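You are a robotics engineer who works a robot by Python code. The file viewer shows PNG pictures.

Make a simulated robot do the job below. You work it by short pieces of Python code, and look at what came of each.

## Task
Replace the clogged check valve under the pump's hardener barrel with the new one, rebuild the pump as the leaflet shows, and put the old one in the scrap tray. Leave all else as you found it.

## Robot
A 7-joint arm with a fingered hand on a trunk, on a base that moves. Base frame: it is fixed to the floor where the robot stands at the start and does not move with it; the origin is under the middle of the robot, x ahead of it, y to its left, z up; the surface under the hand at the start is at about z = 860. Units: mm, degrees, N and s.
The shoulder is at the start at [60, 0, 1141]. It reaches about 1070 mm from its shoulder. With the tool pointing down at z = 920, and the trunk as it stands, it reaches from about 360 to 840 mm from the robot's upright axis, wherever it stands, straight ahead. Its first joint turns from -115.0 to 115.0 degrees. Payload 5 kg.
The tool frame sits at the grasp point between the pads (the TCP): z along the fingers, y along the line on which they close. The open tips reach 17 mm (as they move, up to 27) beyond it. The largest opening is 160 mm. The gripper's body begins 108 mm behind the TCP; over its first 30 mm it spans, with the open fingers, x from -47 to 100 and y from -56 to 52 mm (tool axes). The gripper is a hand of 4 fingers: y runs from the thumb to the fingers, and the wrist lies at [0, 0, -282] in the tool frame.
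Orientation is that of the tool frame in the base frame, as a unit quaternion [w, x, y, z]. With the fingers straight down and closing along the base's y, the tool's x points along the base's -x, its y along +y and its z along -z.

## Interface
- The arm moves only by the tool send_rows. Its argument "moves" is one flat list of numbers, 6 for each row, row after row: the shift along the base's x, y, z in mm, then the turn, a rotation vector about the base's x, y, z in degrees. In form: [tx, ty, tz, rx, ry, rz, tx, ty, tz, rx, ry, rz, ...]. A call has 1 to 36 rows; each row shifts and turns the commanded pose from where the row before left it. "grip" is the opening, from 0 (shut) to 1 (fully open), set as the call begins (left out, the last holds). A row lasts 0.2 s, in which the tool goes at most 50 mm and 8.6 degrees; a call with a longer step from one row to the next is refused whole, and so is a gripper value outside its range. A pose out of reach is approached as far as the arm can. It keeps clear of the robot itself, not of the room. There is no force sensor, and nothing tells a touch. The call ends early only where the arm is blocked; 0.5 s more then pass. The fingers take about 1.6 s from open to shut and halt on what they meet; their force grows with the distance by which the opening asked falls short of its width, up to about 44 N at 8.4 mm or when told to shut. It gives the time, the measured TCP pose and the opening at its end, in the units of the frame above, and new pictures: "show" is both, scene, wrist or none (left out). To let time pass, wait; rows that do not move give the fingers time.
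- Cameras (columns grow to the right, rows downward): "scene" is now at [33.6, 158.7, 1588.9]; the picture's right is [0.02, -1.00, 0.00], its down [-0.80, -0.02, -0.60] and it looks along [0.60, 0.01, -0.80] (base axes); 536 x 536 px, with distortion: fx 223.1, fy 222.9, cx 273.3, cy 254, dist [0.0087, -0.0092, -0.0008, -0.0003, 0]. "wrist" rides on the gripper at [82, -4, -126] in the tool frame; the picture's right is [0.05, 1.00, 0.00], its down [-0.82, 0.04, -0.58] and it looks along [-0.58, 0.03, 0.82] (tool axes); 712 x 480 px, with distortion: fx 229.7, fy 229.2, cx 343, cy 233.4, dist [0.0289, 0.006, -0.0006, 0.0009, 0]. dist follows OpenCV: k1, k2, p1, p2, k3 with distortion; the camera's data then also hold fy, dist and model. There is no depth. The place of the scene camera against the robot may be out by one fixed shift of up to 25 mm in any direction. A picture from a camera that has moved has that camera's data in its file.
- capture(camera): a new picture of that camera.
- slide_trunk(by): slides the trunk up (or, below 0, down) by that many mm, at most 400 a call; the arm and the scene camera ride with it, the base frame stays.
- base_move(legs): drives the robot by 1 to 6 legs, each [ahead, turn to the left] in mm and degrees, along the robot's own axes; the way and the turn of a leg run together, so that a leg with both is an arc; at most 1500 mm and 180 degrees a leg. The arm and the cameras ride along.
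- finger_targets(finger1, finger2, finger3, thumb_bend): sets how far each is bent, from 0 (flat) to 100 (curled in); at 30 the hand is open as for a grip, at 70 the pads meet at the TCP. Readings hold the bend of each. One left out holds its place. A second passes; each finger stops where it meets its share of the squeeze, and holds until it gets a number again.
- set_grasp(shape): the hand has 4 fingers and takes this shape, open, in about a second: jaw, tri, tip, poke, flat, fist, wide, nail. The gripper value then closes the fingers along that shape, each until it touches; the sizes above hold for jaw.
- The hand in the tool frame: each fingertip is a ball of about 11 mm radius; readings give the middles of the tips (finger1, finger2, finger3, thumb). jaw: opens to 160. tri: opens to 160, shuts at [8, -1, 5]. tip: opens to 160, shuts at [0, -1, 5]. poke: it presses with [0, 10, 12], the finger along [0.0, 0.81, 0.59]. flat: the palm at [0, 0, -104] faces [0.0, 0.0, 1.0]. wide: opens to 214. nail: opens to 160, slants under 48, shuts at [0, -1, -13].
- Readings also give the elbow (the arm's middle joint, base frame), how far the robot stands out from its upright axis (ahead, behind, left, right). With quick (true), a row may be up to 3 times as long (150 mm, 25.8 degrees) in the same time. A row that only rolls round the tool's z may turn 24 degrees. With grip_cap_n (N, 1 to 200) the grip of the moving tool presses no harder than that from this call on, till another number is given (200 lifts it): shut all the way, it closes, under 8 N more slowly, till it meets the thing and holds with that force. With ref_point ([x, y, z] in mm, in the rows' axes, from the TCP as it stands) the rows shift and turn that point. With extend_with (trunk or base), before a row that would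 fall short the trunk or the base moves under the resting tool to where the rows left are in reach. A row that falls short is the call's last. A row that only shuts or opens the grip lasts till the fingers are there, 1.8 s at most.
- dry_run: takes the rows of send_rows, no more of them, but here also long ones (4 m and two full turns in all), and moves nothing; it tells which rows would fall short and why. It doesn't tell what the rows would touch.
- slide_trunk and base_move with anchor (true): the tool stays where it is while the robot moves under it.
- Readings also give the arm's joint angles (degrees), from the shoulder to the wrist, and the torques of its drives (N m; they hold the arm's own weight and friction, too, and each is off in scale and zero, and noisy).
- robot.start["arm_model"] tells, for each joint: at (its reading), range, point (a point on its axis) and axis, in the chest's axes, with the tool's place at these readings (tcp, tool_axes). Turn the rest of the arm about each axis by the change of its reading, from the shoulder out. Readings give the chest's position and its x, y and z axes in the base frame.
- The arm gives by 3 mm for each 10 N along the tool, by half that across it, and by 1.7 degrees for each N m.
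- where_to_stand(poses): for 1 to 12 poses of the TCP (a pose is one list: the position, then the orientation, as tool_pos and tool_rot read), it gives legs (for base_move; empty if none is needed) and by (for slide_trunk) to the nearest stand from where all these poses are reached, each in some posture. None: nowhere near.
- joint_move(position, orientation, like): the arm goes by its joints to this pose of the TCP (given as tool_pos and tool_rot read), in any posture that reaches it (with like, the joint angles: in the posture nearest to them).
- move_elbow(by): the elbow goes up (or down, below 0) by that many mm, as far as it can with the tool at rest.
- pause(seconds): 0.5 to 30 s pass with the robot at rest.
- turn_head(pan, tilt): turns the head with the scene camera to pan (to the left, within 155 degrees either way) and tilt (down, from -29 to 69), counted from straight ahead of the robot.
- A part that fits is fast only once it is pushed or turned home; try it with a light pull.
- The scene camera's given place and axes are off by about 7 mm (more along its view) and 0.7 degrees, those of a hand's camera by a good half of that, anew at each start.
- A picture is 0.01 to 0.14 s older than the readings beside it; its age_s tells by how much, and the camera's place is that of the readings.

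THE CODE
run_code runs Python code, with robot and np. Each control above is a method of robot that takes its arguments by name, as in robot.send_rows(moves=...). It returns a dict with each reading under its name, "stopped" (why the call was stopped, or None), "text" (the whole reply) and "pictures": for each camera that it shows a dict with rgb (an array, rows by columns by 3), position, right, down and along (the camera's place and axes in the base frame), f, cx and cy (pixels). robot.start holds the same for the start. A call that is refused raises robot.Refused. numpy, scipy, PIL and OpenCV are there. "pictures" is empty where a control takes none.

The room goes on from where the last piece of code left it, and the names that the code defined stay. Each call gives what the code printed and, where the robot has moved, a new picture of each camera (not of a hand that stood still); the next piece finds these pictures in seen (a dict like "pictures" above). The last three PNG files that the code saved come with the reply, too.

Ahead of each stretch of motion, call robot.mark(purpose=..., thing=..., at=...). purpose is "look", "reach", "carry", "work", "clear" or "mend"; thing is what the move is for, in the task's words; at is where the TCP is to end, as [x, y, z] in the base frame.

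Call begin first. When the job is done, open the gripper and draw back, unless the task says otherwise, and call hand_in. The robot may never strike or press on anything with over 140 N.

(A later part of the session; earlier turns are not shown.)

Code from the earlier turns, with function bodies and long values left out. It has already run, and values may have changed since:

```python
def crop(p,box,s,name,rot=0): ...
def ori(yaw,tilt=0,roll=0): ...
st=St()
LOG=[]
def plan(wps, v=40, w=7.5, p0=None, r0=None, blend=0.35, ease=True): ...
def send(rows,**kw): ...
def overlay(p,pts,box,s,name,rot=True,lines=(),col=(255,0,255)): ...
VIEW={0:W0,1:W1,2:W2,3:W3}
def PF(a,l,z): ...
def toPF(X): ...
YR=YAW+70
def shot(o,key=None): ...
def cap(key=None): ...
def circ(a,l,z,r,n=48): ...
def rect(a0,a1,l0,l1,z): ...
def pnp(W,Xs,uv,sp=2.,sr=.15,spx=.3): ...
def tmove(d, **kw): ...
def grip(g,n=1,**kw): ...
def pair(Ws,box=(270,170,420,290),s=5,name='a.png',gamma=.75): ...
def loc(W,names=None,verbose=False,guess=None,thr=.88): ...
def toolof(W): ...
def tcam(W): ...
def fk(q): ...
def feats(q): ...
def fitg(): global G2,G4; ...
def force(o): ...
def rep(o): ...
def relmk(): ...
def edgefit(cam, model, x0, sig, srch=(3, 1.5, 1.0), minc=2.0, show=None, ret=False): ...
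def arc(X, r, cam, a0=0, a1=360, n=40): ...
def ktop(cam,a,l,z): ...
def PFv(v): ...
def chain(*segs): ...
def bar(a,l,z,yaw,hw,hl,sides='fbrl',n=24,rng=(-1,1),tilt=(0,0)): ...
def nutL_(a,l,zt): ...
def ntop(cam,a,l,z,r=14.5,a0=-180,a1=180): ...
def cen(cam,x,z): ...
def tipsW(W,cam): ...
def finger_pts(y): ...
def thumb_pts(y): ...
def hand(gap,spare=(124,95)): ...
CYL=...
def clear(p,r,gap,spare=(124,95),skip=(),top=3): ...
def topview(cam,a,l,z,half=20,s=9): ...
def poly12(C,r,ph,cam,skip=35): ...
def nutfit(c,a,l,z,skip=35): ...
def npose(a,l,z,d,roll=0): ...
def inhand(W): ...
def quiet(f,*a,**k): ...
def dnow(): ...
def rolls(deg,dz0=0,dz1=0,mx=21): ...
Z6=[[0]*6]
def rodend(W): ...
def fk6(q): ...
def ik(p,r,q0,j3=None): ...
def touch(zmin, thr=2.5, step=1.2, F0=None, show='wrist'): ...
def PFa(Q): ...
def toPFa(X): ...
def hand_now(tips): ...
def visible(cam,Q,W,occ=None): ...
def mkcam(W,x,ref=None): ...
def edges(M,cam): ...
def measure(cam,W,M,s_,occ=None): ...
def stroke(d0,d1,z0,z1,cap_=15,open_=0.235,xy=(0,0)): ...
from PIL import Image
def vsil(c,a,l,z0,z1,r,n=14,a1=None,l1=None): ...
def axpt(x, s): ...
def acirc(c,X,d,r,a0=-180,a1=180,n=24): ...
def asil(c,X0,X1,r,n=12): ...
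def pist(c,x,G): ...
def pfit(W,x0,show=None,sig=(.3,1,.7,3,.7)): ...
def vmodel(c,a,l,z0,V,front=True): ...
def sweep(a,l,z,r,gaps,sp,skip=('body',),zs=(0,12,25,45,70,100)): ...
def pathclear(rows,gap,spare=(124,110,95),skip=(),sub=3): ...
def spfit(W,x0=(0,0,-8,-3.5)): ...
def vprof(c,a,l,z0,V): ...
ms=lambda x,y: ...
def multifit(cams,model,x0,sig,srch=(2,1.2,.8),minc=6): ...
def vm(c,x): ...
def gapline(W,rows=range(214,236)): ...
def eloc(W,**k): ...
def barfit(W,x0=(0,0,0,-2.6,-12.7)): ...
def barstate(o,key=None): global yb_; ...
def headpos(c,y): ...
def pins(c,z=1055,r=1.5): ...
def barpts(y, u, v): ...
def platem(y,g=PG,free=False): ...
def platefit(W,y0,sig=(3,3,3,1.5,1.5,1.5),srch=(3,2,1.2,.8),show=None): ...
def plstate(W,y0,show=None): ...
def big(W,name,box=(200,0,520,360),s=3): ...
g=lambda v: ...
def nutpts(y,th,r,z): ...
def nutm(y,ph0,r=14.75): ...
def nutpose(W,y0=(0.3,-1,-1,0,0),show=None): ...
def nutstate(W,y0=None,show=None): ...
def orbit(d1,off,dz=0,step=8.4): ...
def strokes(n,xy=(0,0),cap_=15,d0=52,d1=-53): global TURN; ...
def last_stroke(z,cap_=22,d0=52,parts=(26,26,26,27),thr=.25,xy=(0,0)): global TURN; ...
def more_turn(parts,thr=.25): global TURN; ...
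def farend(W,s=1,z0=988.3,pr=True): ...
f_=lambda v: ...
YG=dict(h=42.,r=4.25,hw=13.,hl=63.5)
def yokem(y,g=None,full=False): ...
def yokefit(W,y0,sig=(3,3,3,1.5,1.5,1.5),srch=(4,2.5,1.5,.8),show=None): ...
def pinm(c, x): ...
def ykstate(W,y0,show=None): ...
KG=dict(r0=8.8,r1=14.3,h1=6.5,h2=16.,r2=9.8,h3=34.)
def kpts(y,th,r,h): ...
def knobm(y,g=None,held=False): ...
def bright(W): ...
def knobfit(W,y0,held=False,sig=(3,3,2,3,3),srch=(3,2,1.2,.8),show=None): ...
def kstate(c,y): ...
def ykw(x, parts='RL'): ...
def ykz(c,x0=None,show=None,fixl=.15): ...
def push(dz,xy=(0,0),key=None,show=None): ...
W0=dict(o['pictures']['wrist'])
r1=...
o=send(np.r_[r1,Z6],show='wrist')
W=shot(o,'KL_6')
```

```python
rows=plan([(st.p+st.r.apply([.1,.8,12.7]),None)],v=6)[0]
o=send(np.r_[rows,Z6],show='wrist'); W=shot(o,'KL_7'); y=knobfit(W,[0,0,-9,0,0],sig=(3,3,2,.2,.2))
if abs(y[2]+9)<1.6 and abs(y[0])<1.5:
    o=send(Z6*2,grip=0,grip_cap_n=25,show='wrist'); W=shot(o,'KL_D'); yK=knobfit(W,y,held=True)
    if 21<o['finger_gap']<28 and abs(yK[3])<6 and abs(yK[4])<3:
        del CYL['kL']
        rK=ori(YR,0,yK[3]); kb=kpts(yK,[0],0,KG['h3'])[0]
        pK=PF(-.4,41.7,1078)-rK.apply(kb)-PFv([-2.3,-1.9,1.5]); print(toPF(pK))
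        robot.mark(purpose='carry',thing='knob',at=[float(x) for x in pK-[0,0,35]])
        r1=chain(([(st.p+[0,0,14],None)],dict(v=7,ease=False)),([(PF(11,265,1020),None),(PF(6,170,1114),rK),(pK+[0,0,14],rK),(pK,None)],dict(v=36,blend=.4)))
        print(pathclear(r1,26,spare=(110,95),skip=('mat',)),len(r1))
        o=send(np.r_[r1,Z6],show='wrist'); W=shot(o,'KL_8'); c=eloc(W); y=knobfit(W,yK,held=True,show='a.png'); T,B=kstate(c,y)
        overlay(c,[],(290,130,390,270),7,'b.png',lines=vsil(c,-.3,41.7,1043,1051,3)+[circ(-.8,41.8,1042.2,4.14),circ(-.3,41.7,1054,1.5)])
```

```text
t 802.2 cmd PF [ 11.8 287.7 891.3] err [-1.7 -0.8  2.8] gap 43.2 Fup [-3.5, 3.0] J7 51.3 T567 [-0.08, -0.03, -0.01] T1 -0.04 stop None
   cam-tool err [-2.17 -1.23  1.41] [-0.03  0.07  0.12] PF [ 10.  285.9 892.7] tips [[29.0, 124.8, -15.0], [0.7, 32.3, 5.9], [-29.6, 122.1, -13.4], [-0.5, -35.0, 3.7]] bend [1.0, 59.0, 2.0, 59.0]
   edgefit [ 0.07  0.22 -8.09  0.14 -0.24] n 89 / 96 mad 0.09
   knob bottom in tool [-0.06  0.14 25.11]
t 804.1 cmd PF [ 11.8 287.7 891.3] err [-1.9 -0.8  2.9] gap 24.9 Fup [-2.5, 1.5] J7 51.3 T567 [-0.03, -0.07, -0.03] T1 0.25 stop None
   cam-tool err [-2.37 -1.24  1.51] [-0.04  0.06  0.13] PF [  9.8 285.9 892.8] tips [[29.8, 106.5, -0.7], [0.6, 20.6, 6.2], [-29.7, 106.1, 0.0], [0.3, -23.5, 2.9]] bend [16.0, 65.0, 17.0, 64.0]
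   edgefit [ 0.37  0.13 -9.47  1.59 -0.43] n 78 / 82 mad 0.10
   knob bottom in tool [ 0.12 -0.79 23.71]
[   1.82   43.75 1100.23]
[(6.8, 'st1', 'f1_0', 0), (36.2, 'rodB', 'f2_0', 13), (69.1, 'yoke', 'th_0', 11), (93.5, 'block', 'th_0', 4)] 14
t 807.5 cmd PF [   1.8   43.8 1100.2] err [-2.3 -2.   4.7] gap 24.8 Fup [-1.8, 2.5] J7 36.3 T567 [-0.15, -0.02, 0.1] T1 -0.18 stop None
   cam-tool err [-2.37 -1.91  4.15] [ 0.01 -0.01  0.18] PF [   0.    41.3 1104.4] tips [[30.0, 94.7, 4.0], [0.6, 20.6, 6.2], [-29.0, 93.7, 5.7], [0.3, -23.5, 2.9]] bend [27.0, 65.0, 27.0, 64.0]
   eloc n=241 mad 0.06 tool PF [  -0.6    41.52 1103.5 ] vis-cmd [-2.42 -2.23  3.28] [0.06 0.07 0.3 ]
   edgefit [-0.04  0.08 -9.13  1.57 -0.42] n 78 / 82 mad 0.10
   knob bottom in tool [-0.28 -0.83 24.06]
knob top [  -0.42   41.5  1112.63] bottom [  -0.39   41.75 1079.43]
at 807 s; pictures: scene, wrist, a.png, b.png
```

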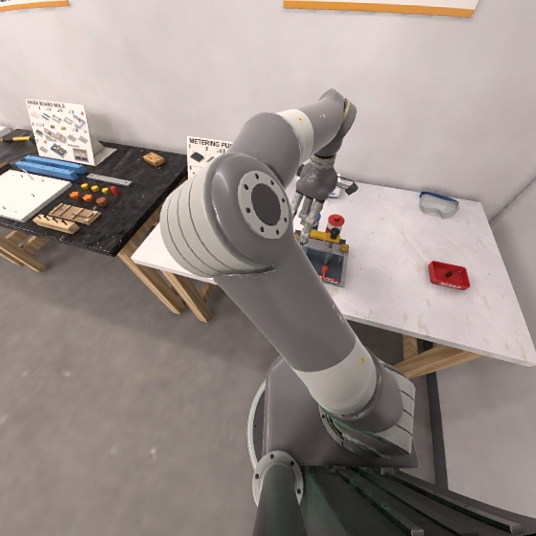

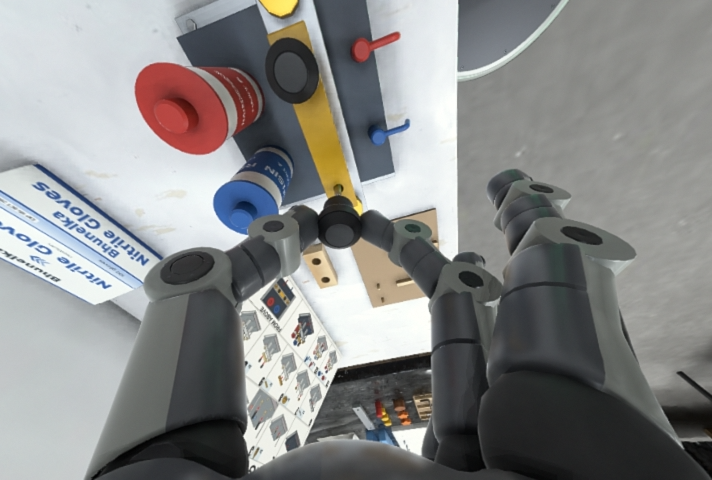

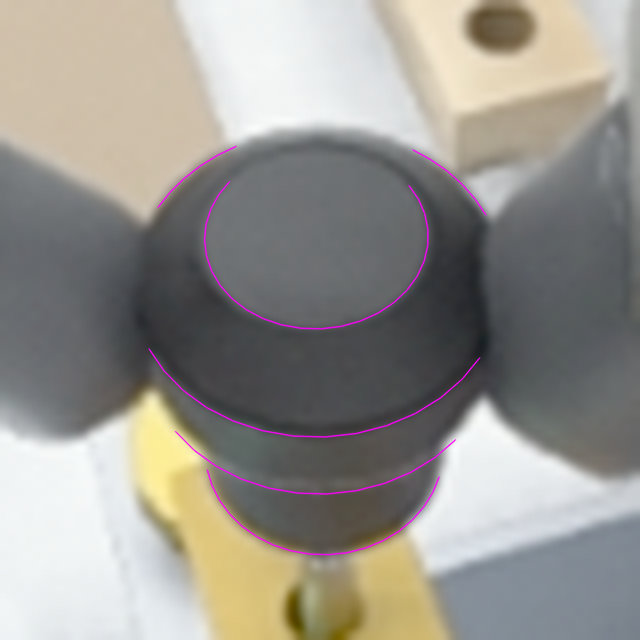

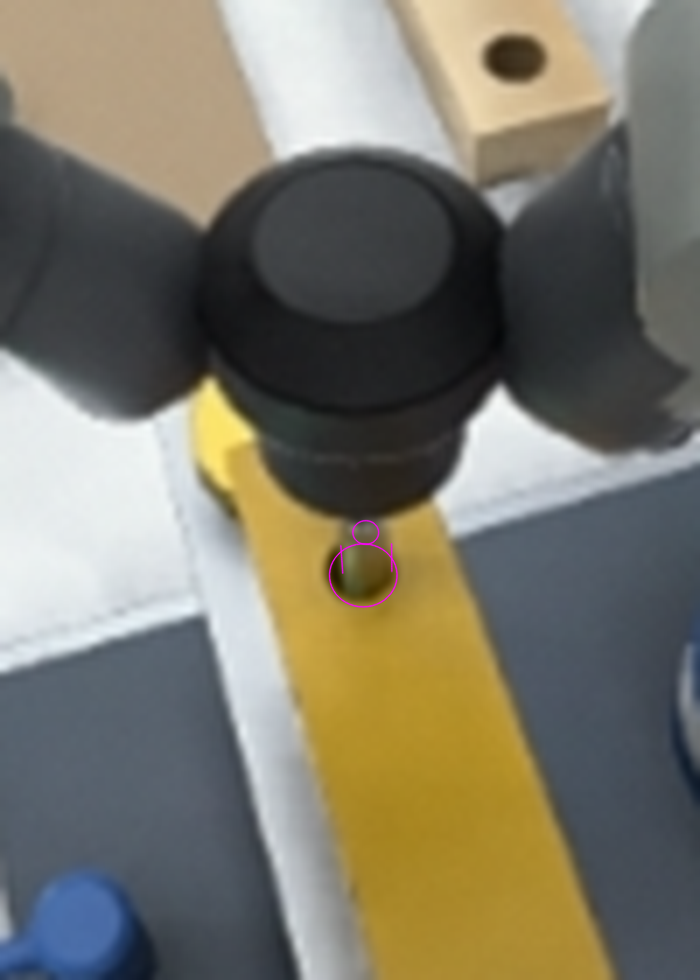

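```python
rows=plan([(st.p+PFv([-.1,.2,-22]),None)],v=8)[0]
o=send(np.r_[rows,Z6],show='wrist'); W=shot(o,'KL_9'); c=eloc(W); y=knobfit(W,yK,held=True); T,B=kstate(c,y); F0=np.array(force(o))
e=np.array([-.4,41.85])-B[:2]; print(e)
def push(dz,xy=(0,0),key=None,n=1):
    o=quiet(send,[list(PFv([xy[0]/n,xy[1]/n,-dz/n]))+[0,0,0]]*n+Z6,show='wrist'); W=quiet(shot,o,key); c=quiet(eloc,W); y=quiet(knobfit,W,yK,held=True)
    print('cmd z %.1f'%st.p[2],'vis-cmd',(toPF(c['tp'])-toPF(st.p)).round(1),'dF',np.array(force(o))-F0,'knob',y.round(1),o['stopped'],end=' '); T,B=kstate(c,y); return o,c,T
if np.hypot(*e)<1.5:
    o,c,T=push(7,tuple(e*.8),n=3)
    if (np.array(force(o))-F0)[1]<4 and T[2]<1085.5: o,c,T=push(6,n=2)
```

```text
t 808.7 cmd PF [   1.7   44.  1078.2] err [-2.5 -0.8  2.5] gap 24.8 Fup [-4.2, 2.6] J7 33.8 T567 [-0.04, -0.03, 0.0] T1 -0.09 stop None
   cam-tool err [-2.75 -0.52  2.4 ] [0.08 0.18 0.25] PF [  -0.8   42.8 1080.6] tips [[30.0, 94.7, 4.0], [0.6, 20.6, 6.2], [-29.0, 93.7, 5.7], [0.3, -23.5, 2.9]] bend [27.0, 65.0, 27.0, 64.0]
   eloc n=228 mad 0.06 tool PF [  -0.53   41.7  1080.88] vis-cmd [-2.25 -2.26  2.65] [-0.01  0.11  0.3 ]
   edgefit [ 0.05  0.08 -9.25  1.68 -0.38] n 75 / 82 mad 0.10
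   knob bottom in tool [-0.17 -0.89 23.94]
knob top [  -0.37   41.6  1090.12] bottom [  -0.3    41.76 1056.92]
[-0.1   0.09]
cmd z 1071.2 vis-cmd [-2.2 -2.2  2. ] dF [-0.9 -0.7] knob [ 0.1  0.1 -9.4  1.7 -0.4] None knob top [  -0.47   41.64 1082.65] bottom [  -0.38   41.79 1049.45]
cmd z 1065.2 vis-cmd [-2.3 -2.3  2.5] dF [-1.8 -0.6] knob [ 0.1  0.1 -9.3  1.8 -0.4] None knob top [  -0.47   41.55 1077.  ] bottom [  -0.34   41.69 1043.8 ]
at 811 s; pictures: scene, wrist
```

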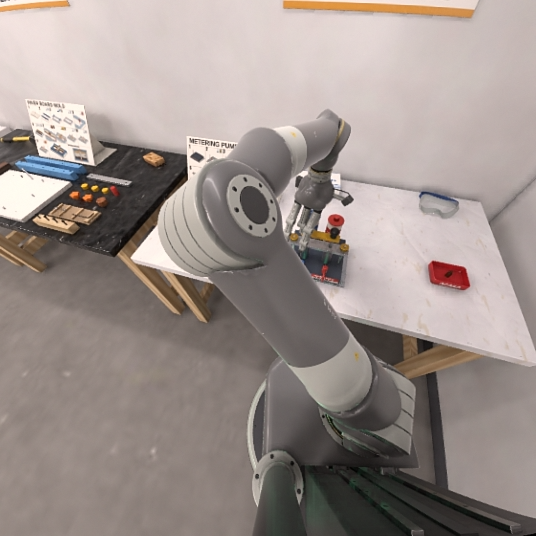

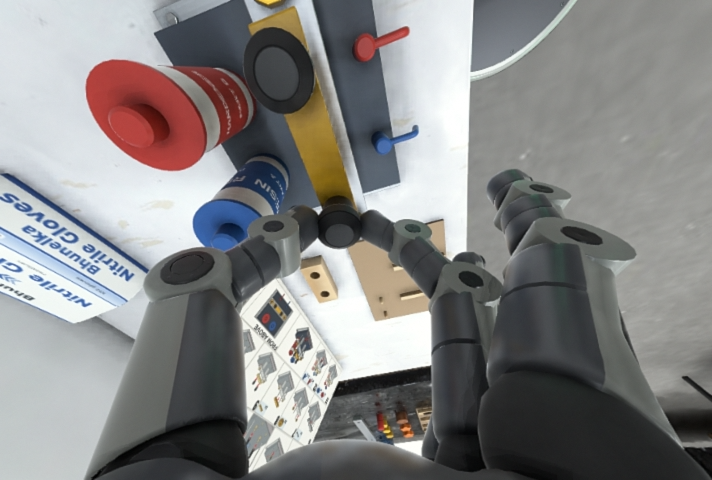

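```python
robot.mark(purpose='work',thing='knob',at=[float(x) for x in st.p-[0,0,3]])
o,c,T=push(4,n=2)
if (np.array(force(o))-F0)[1]<9: o,c,T=push(3.2,key='KL_E',n=2)
```

```text
cmd z 1061.2 vis-cmd [-2.1 -2.1  3.6] dF [3.4 3.1] knob [ 0.2  0.1 -9.7  1.6 -0.4] None knob top [  -0.36   41.74 1074.49] bottom [  -0.31   41.93 1041.29]
cmd z 1058.0 vis-cmd [-1.5 -2.4  6.4] dF [11.7  9.8] knob [  0.2   0.1 -10.2   1.4  -0.4] None knob top [   0.15   41.4  1074.62] bottom [   0.21   41.67 1041.42]
at 812 s; pictures: scene, wrist
```

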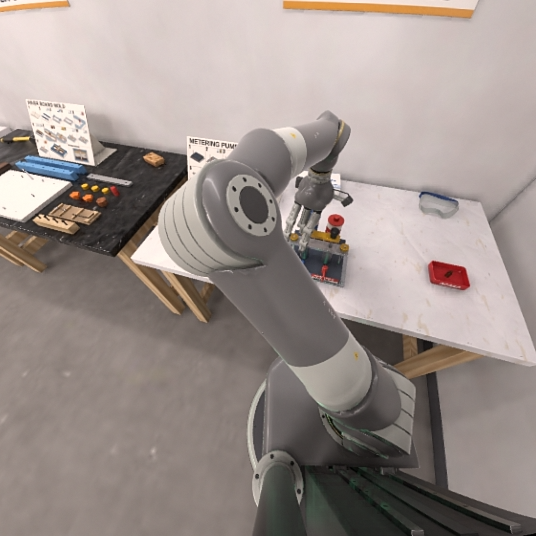

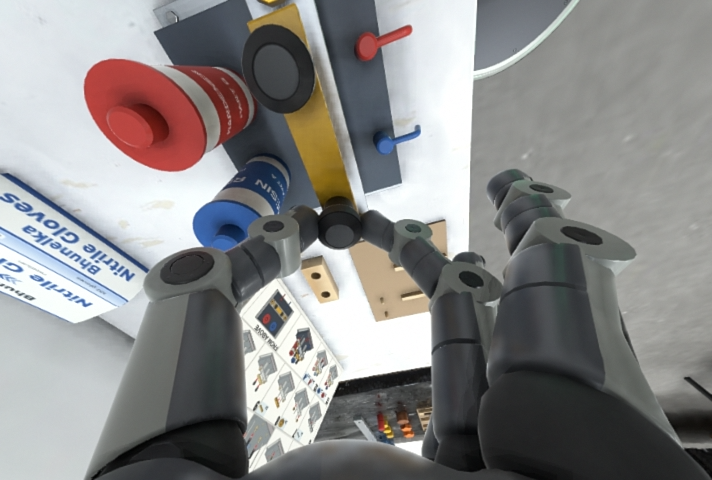

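```python
Wa=VIEW['KL_E']
o,c,T=push(-7.6,key='KL_F',n=2); Wb=VIEW['KL_F']
def ykedges(W):
    tc=tcam(W); r=W['cmd'][1]; out=[]
    # yoke's long edges near the left knob, in the tool frame: lateral shift and depth
    ls=np.linspace
    f=lambda x:[r.inv().apply(np.array([PFv([x[0]+x[2]*(l-15)/50+s*YG['hw'],l-41.7,-x[1]]) for l in ls(-2,30,30)])) for s in (1,-1)]
    return quiet(edgefit,tc,f,[-.5,22.3,0],[2,4,1],srch=(2,1.2,.8))
print(ykedges(Wa).round(2),ykedges(Wb).round(2),ykedges(VIEW['KL_9']).round(2))
pair([Wa,Wb],box=(230,0,400,260),s=4,name='a.png')
for W_ in (Wa,Wb):
    c_=quiet(eloc,W_); x_=edgefit(bright(c_),lambda x:[arc(PF(x[0],x[1],x[2]),8.5,c_,0,360,40),arc(PF(x[0],x[1],x[2]-5.4),14.55,c_,0,360,40)],[.5,-42,1074.4],[2,2,2],srch=(3,2,1.2,.8),minc=1.5)
```

```text
cmd z 1065.6 vis-cmd [-2.2 -2.2  1.2] dF [-4.  -2.6] knob [ 0.2  0.2 -9.6  1.9 -0.6] None knob top [  -0.58   41.54 1076.38] bottom [  -0.36   41.81 1043.18]
[-1.06 21.37 -0.11] [-0.94 21.47 -0.04] [-1.7  22.5   0.11]
   edgefit [   0.46  -41.87 1074.23] n 77 / 80 mad 0.19
   edgefit [   0.04  -41.3  1074.22] n 78 / 80 mad 0.18
at 813 s; pictures: scene, wrist, a.png
```

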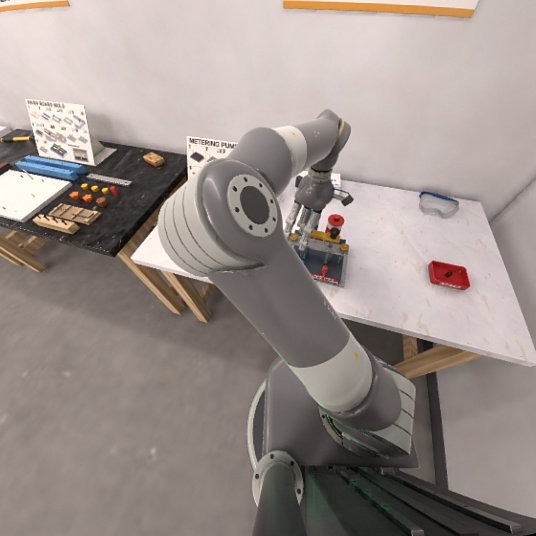

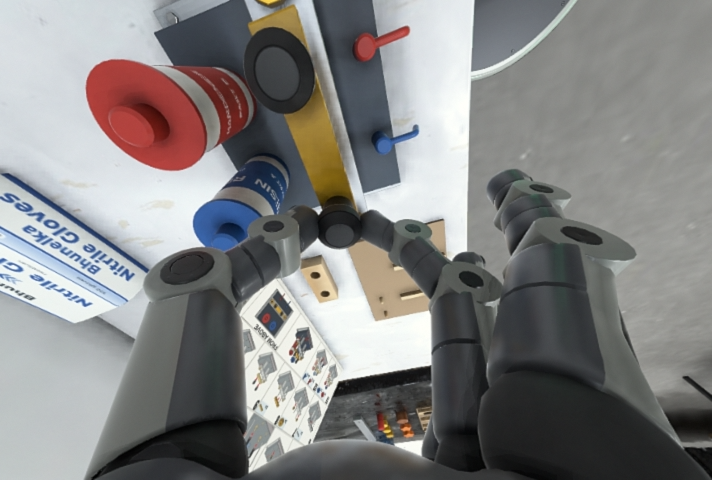

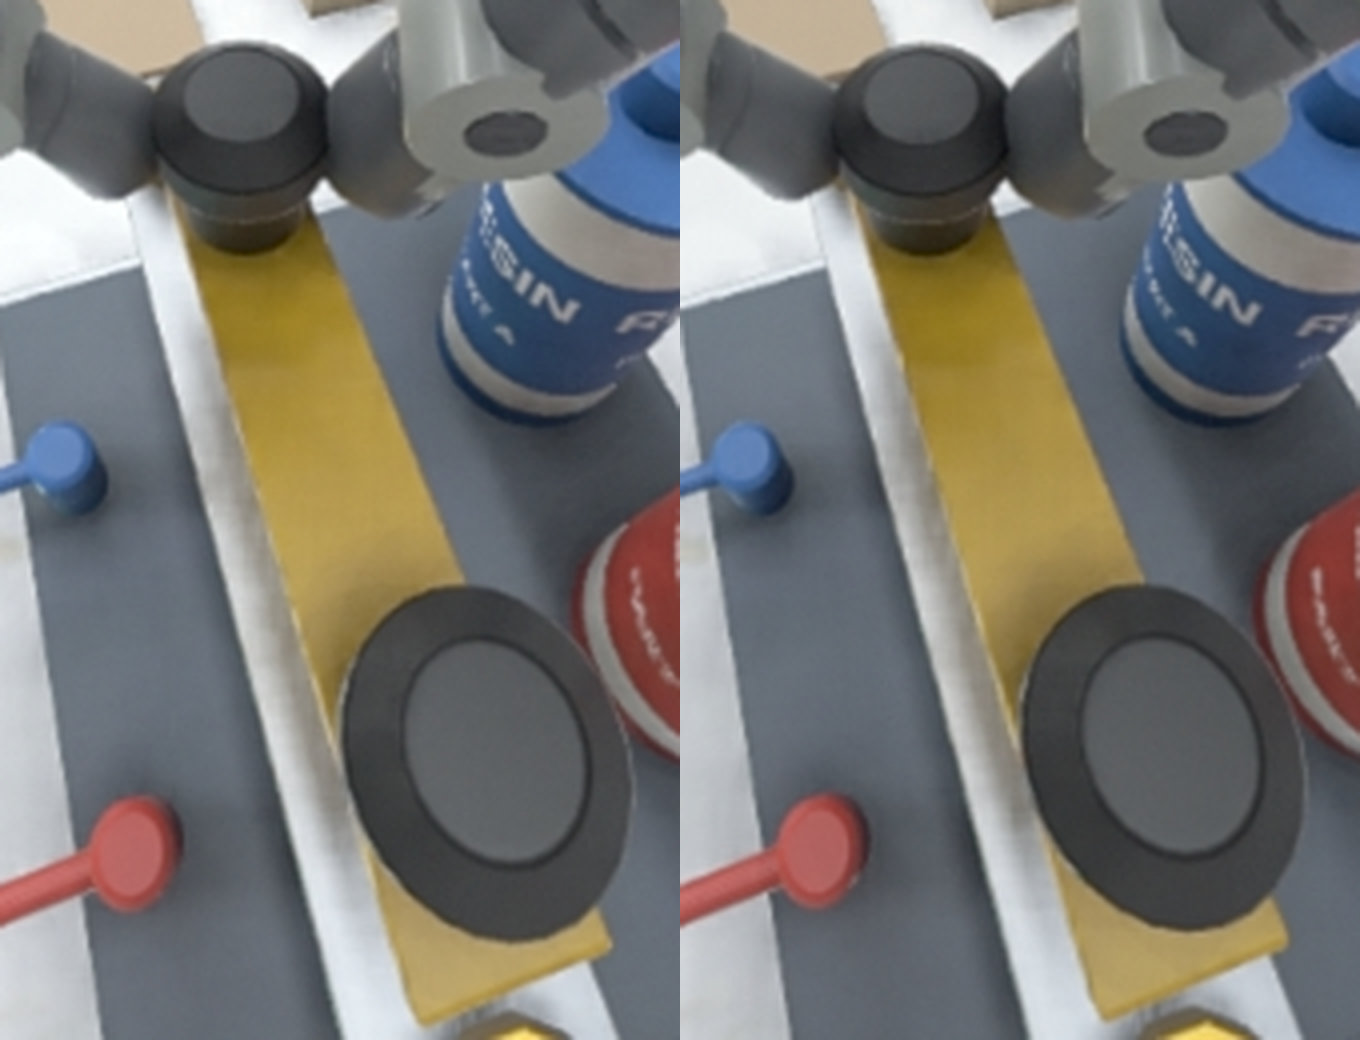

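```python
o,c,T=push(6.4,n=2)
robot.mark(purpose='clear',thing='knob',at=[float(x) for x in PF(-90,10,1190)])
o=send([[0,0,2.5,0,0,0]]); o=grip(0.28,1)
r1=plan([(st.p+[0,0,55],None),(PF(-90,10,1190),ori(YR+8))],v=30,blend=.5)[0]
print(pathclear(r1,45,spare=(124,),skip=('plate',)),r1.round(0))
o=send(r1[:2]); o=send(np.r_[r1[2:],Z6],grip=1,show='both')
W=cap('END'); S=robot.capture(camera='scene')['pictures']['scene']
Image.fromarray(W['rgb']).rotate(180).resize((1424,960),Image.LANCZOS).save('a.png')
crop(S,(170,120,510,340),4.5,'b.png')
```

```text
cmd z 1059.2 vis-cmd [-2.5 -2.3  5.5] dF [7.9 5.3] knob [ 0.1  0.2 -9.9  1.7 -0.5] None knob top [  -0.81   41.54 1074.64] bottom [  -0.62   41.78 1041.44]
t 814.3 cmd PF [   1.6   44.  1061.7] err [-2.5 -1.6  3.9] gap 25.4 Fup [-3.4, 4.5] J7 32.1 T567 [-0.21, -0.15, 0.06] T1 0.06 stop None
t 815.8 cmd PF [   1.6   44.  1061.7] err [-2.4 -1.5  2.4] gap 45.2 Fup [-6.1, 1.3] J7 32.0 T567 [-0.09, -0.16, 0.03] T1 0.16 stop None
[(18.4, 'yoke', 'f2_0', 0), (20.5, 'rodB', 'f2_0', 0), (71.0, 'kR', 'th_0', 3)] [[  0.   0.  15.   0.   0.   0.]
 [ -2.  -0.  29.   0.   0.   0.]
 [-13.  -1.  23.  -0.  -0.   1.]
 [-23.  -2.  18.  -0.  -0.   2.]
 [-24.  -2.  18.  -0.  -0.   2.]
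 [-24.  -2.  18.  -0.  -0.   2.]
 [-12.  -1.   9.  -0.  -0.   1.]]
t 816.7 cmd PF [  -0.3   43.3 1105. ] err [-3.1 -1.   2.8] gap 45.2 Fup [-5.5, 0.5] J7 36.7 T567 [0.03, -0.24, 0.11] T1 0.64 stop None
t 818.2 cmd PF [ -90.   10. 1190.] err [-2.6 -1.2  2.5] gap 158.7 Fup [-125.3, 0.6] J7 33.6 T567 [-0.24, -0.12, 0.07] T1 0.48 stop None
   cap err [-2.66 -0.93  3.17] [ 0.18 -0.23  0.26] PF [ -92.3    8.4 1193.2] age 0.12 tips None
at 818 s; pictures: scene, wrist, a.png, b.png
```

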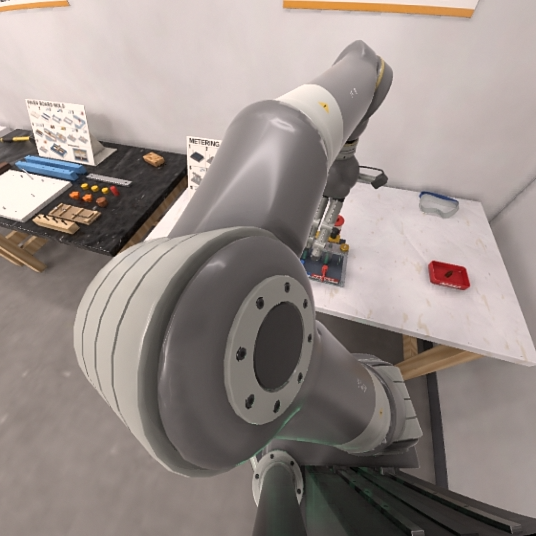

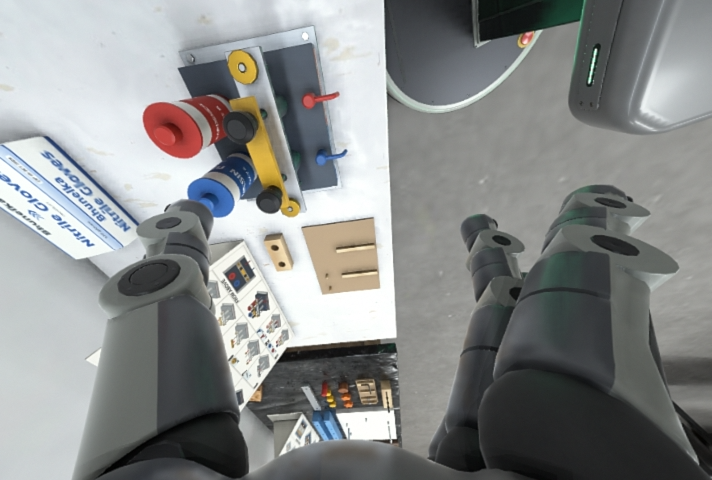

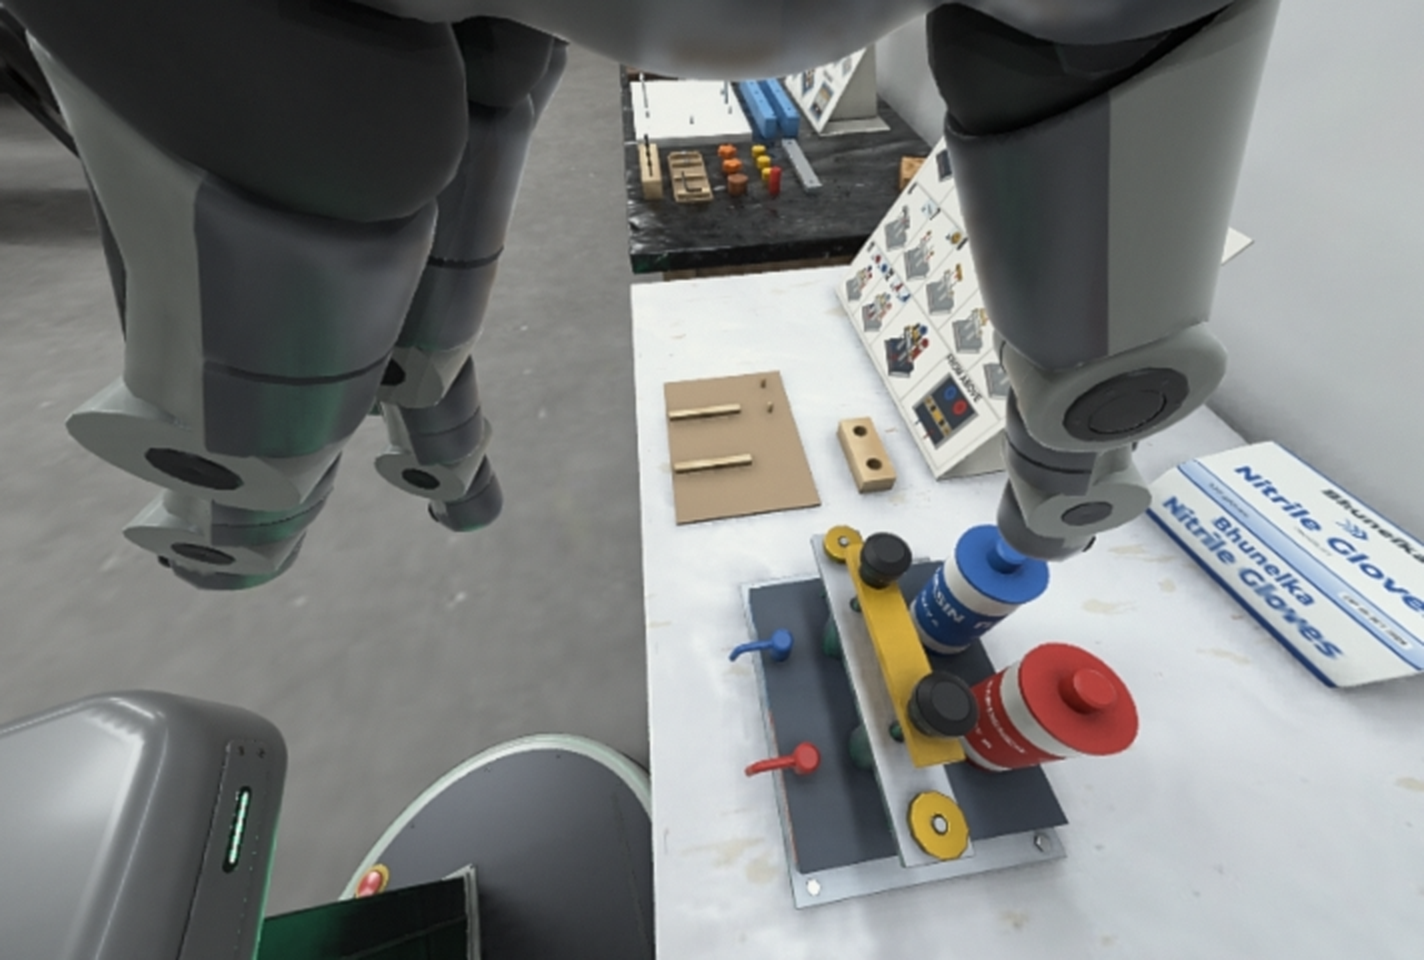

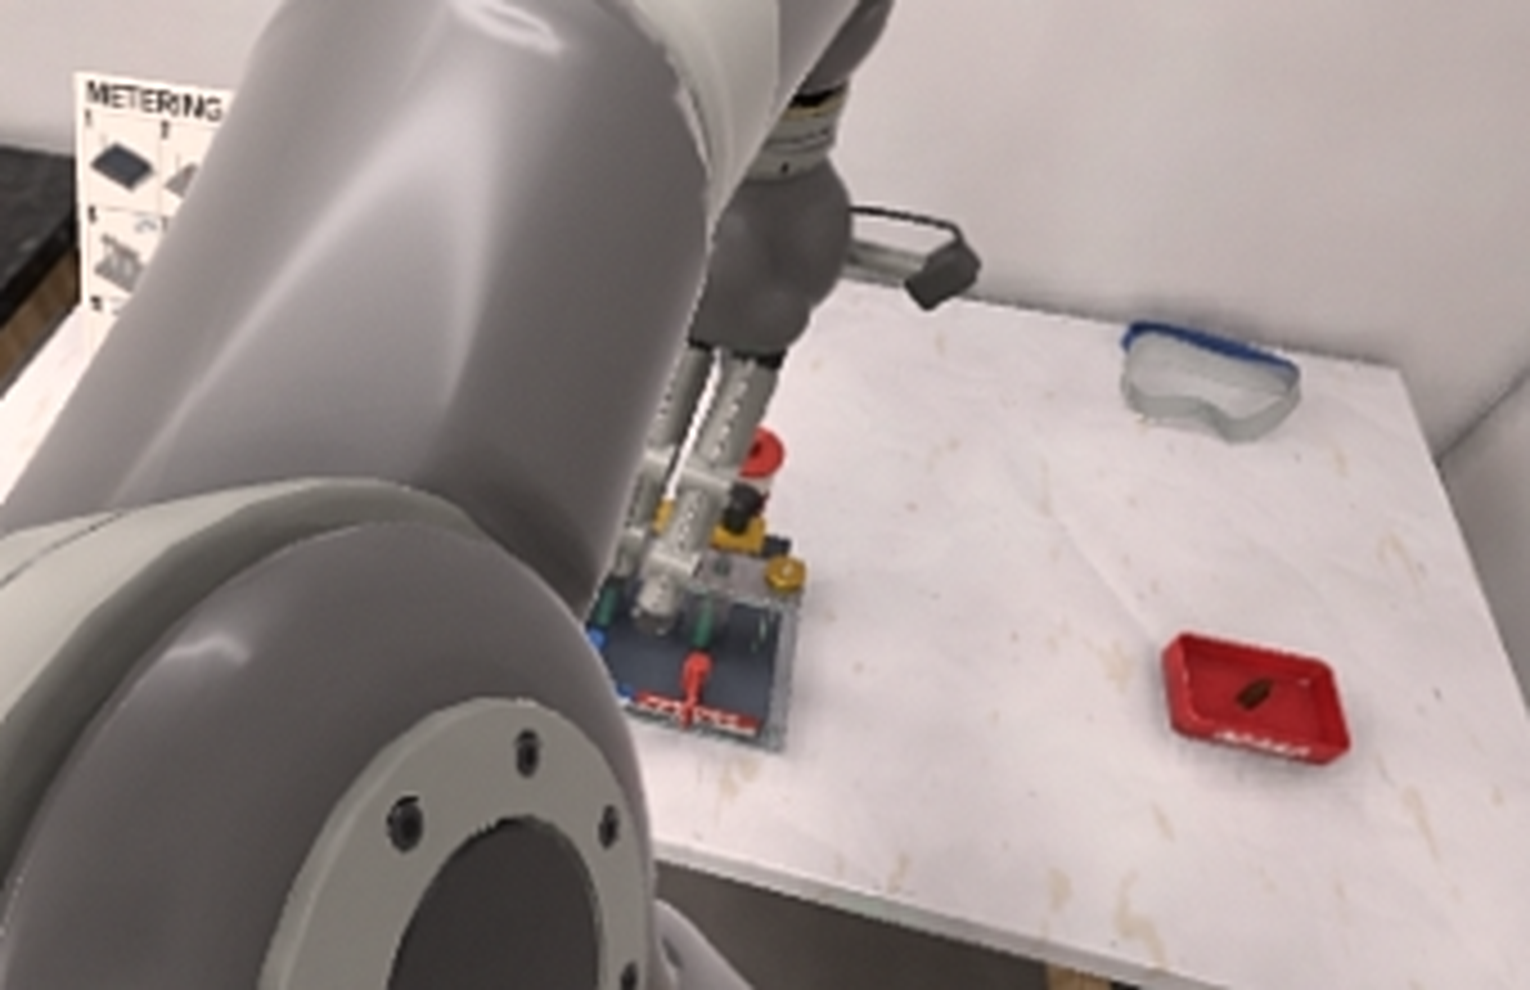

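```python
f=feats(o['joint angles']); print('J2 lever',f[2],'J4 lever',f[3],o['joint angles'],o['joint torques'],o['stopped'])
c=eloc(W)
L=[circ(.3,-41.9,1074.4,8.5),circ(-.4,41.7,1074.5,8.5),circ(-.15,-88.6,1004,14.75),circ(-.95,87.2,1004,14.75),rect(-20,19,-105,105,988.3),rect(-12.6,11.1,-63.8,63.6,1042.3)]
overlay(c,[],(190,20,350,240),5,'t.png'); a=np.array(Image.open('t.png')); overlay(c,[],(190,20,350,240),5,'t.png',lines=L)
Image.fromarray(np.concatenate([a,np.array(Image.open('t.png'))],1)).save('a.png')
S0=robot.start['pictures']['scene']; 
Image.fromarray(np.concatenate([np.array(Image.fromarray(p_['rgb']).crop((120,120,520,340)).resize((1400,770),Image.LANCZOS)) for p_ in (S0,seen['scene'])],0)).save('b.png')
```

```text
J2 lever 0.017762250989592356 J4 lever 0.34229630406484374 [-95.5, 33.3, -113.5, 110.2, -117.5, -102.6, 33.6] [0.48, -9.6, -5.47, -9.48, -0.24, -0.12, 0.07] None
   eloc n=269 mad 0.14 tool PF [ -92.69    7.17 1192.4 ] vis-cmd [-2.69 -2.83  2.4 ] [ 0.21 -0.29  0.3 ]
at 818 s; pictures: t.png, a.png, b.png
```

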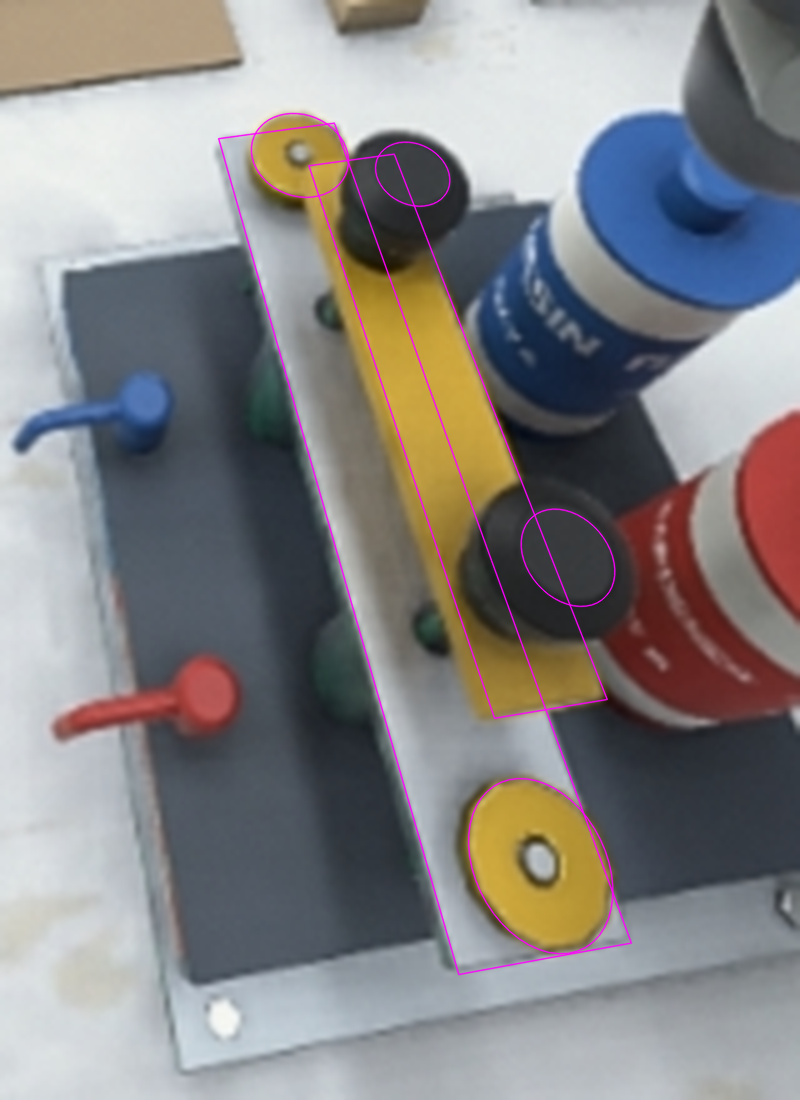

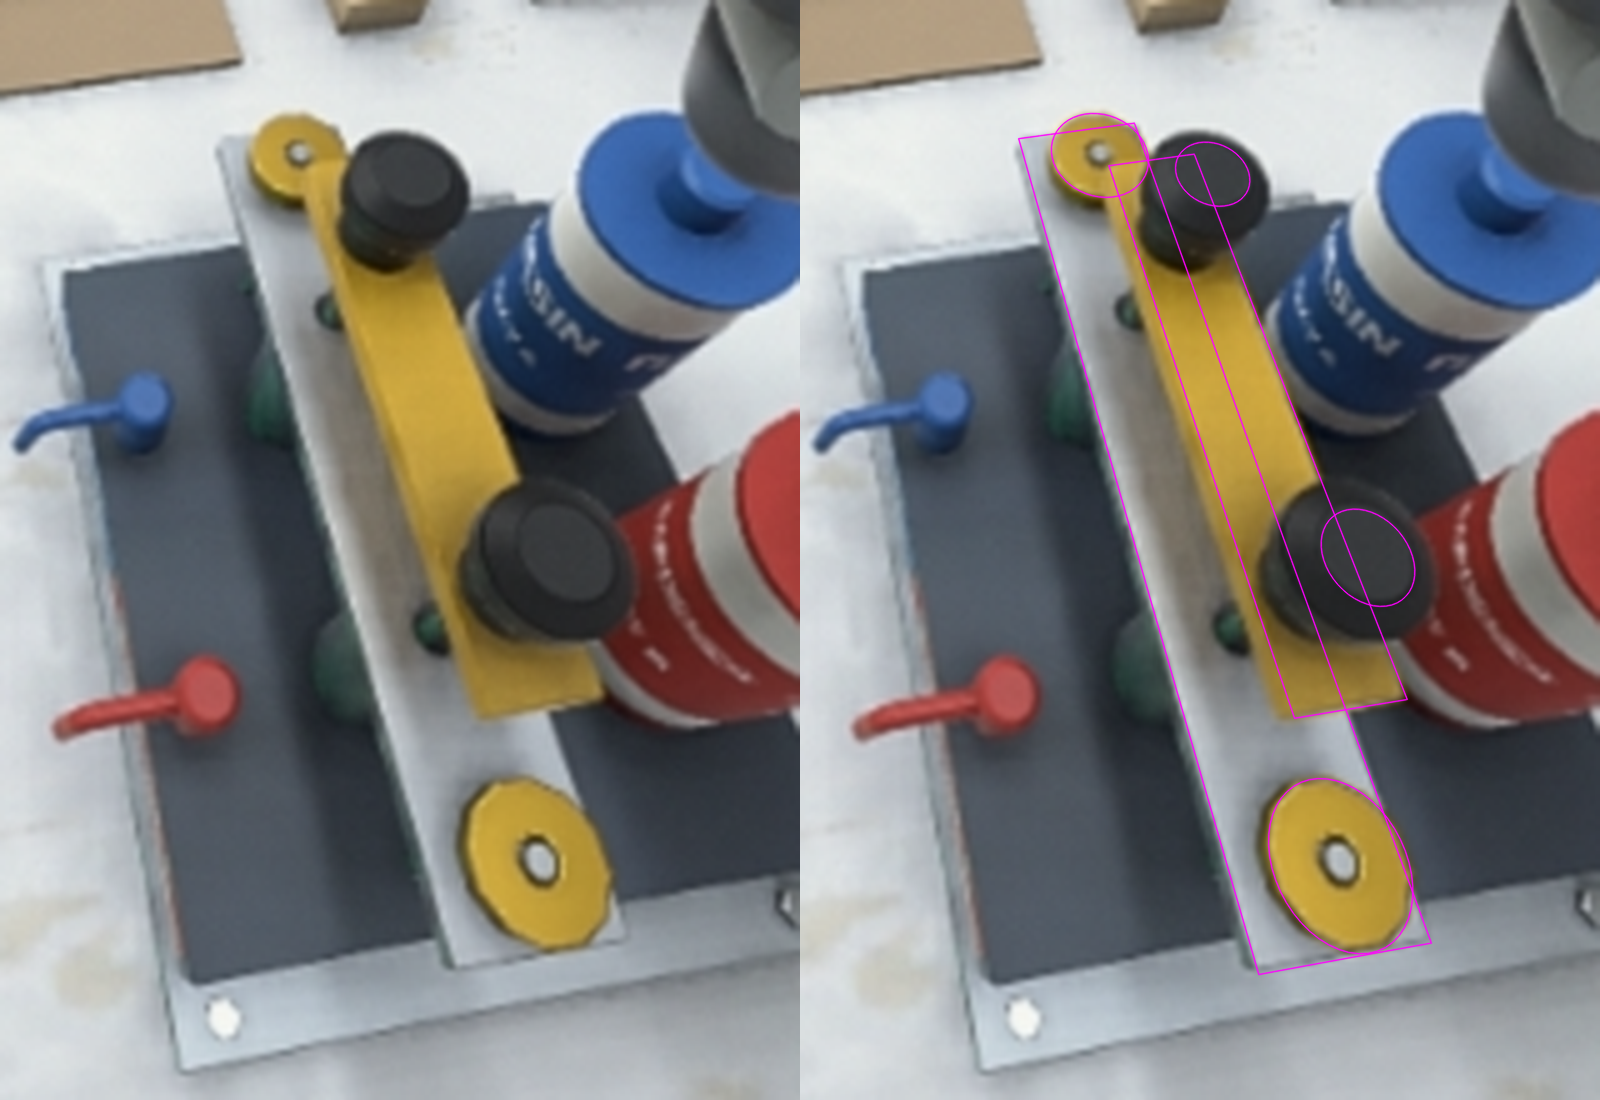

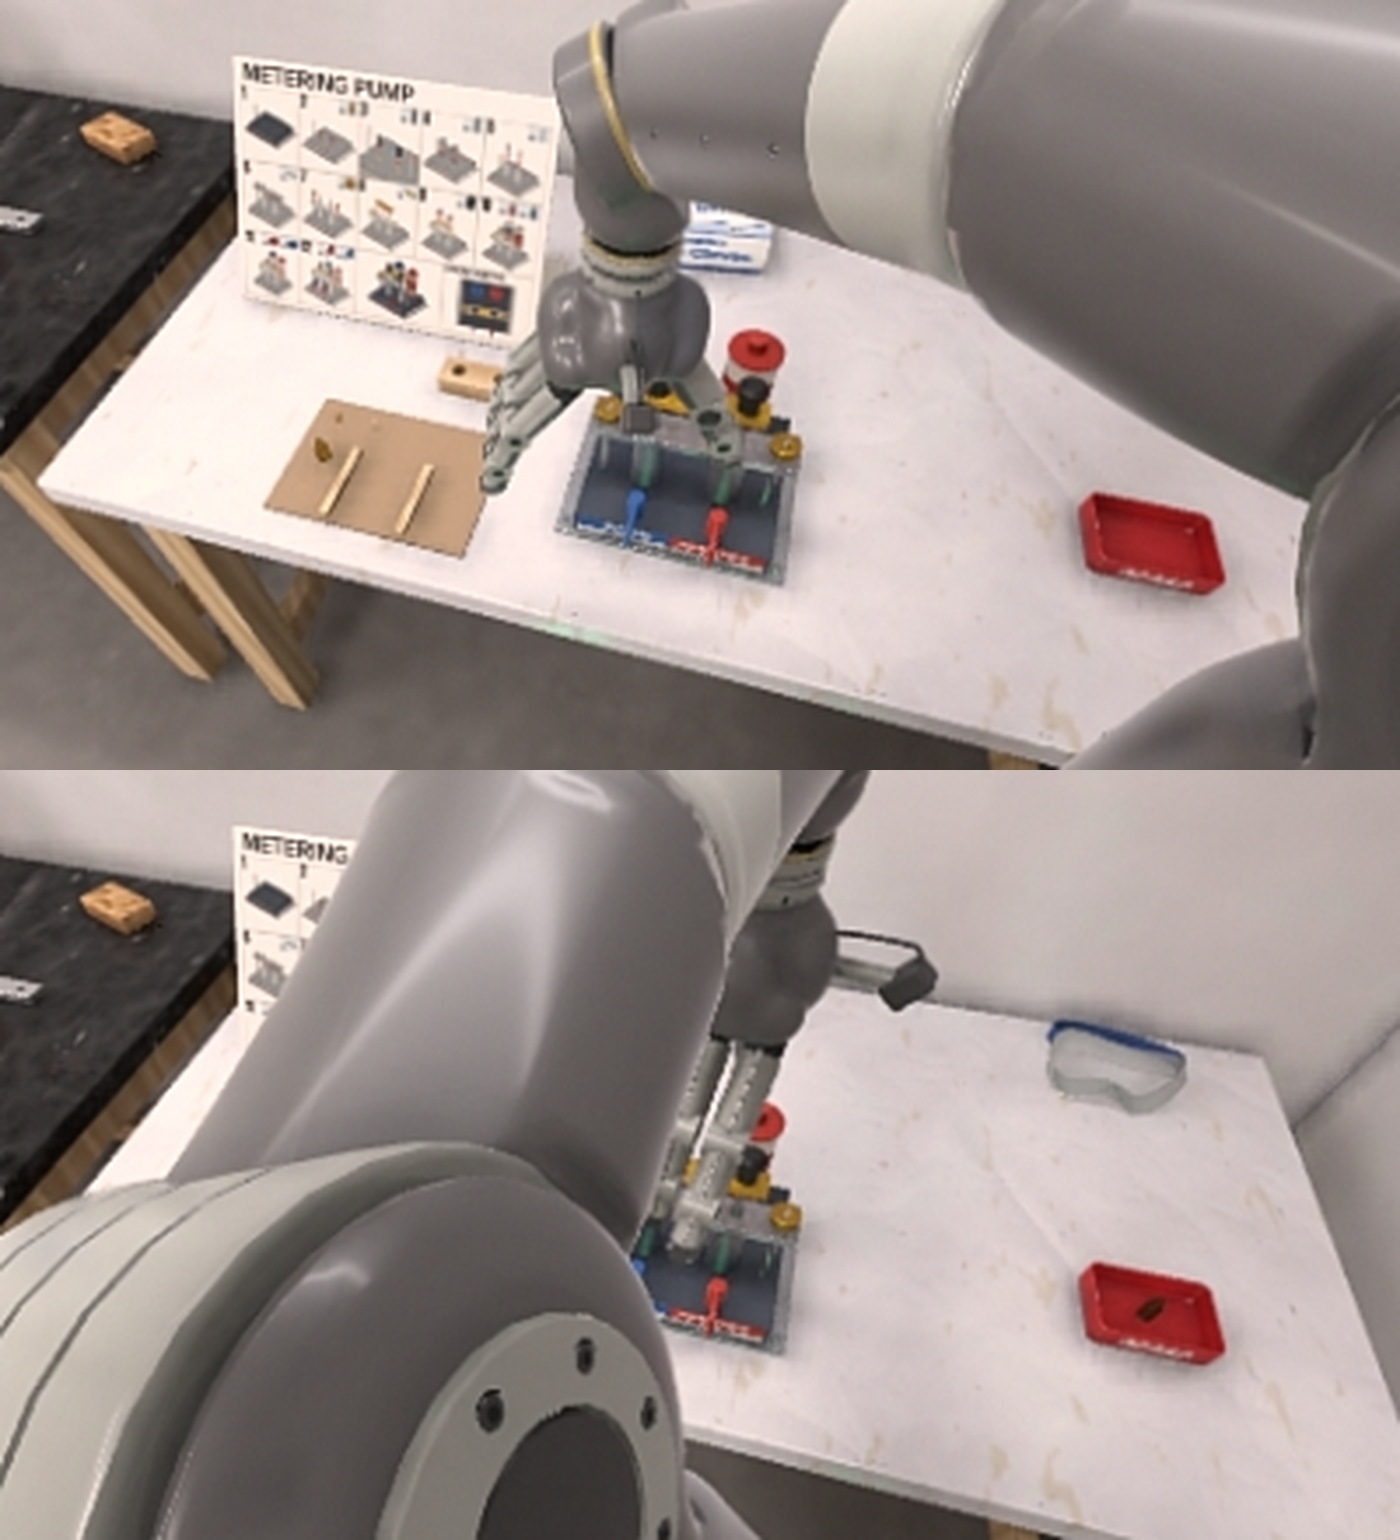

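Request:
hand_in()

```text
Handed in.
```

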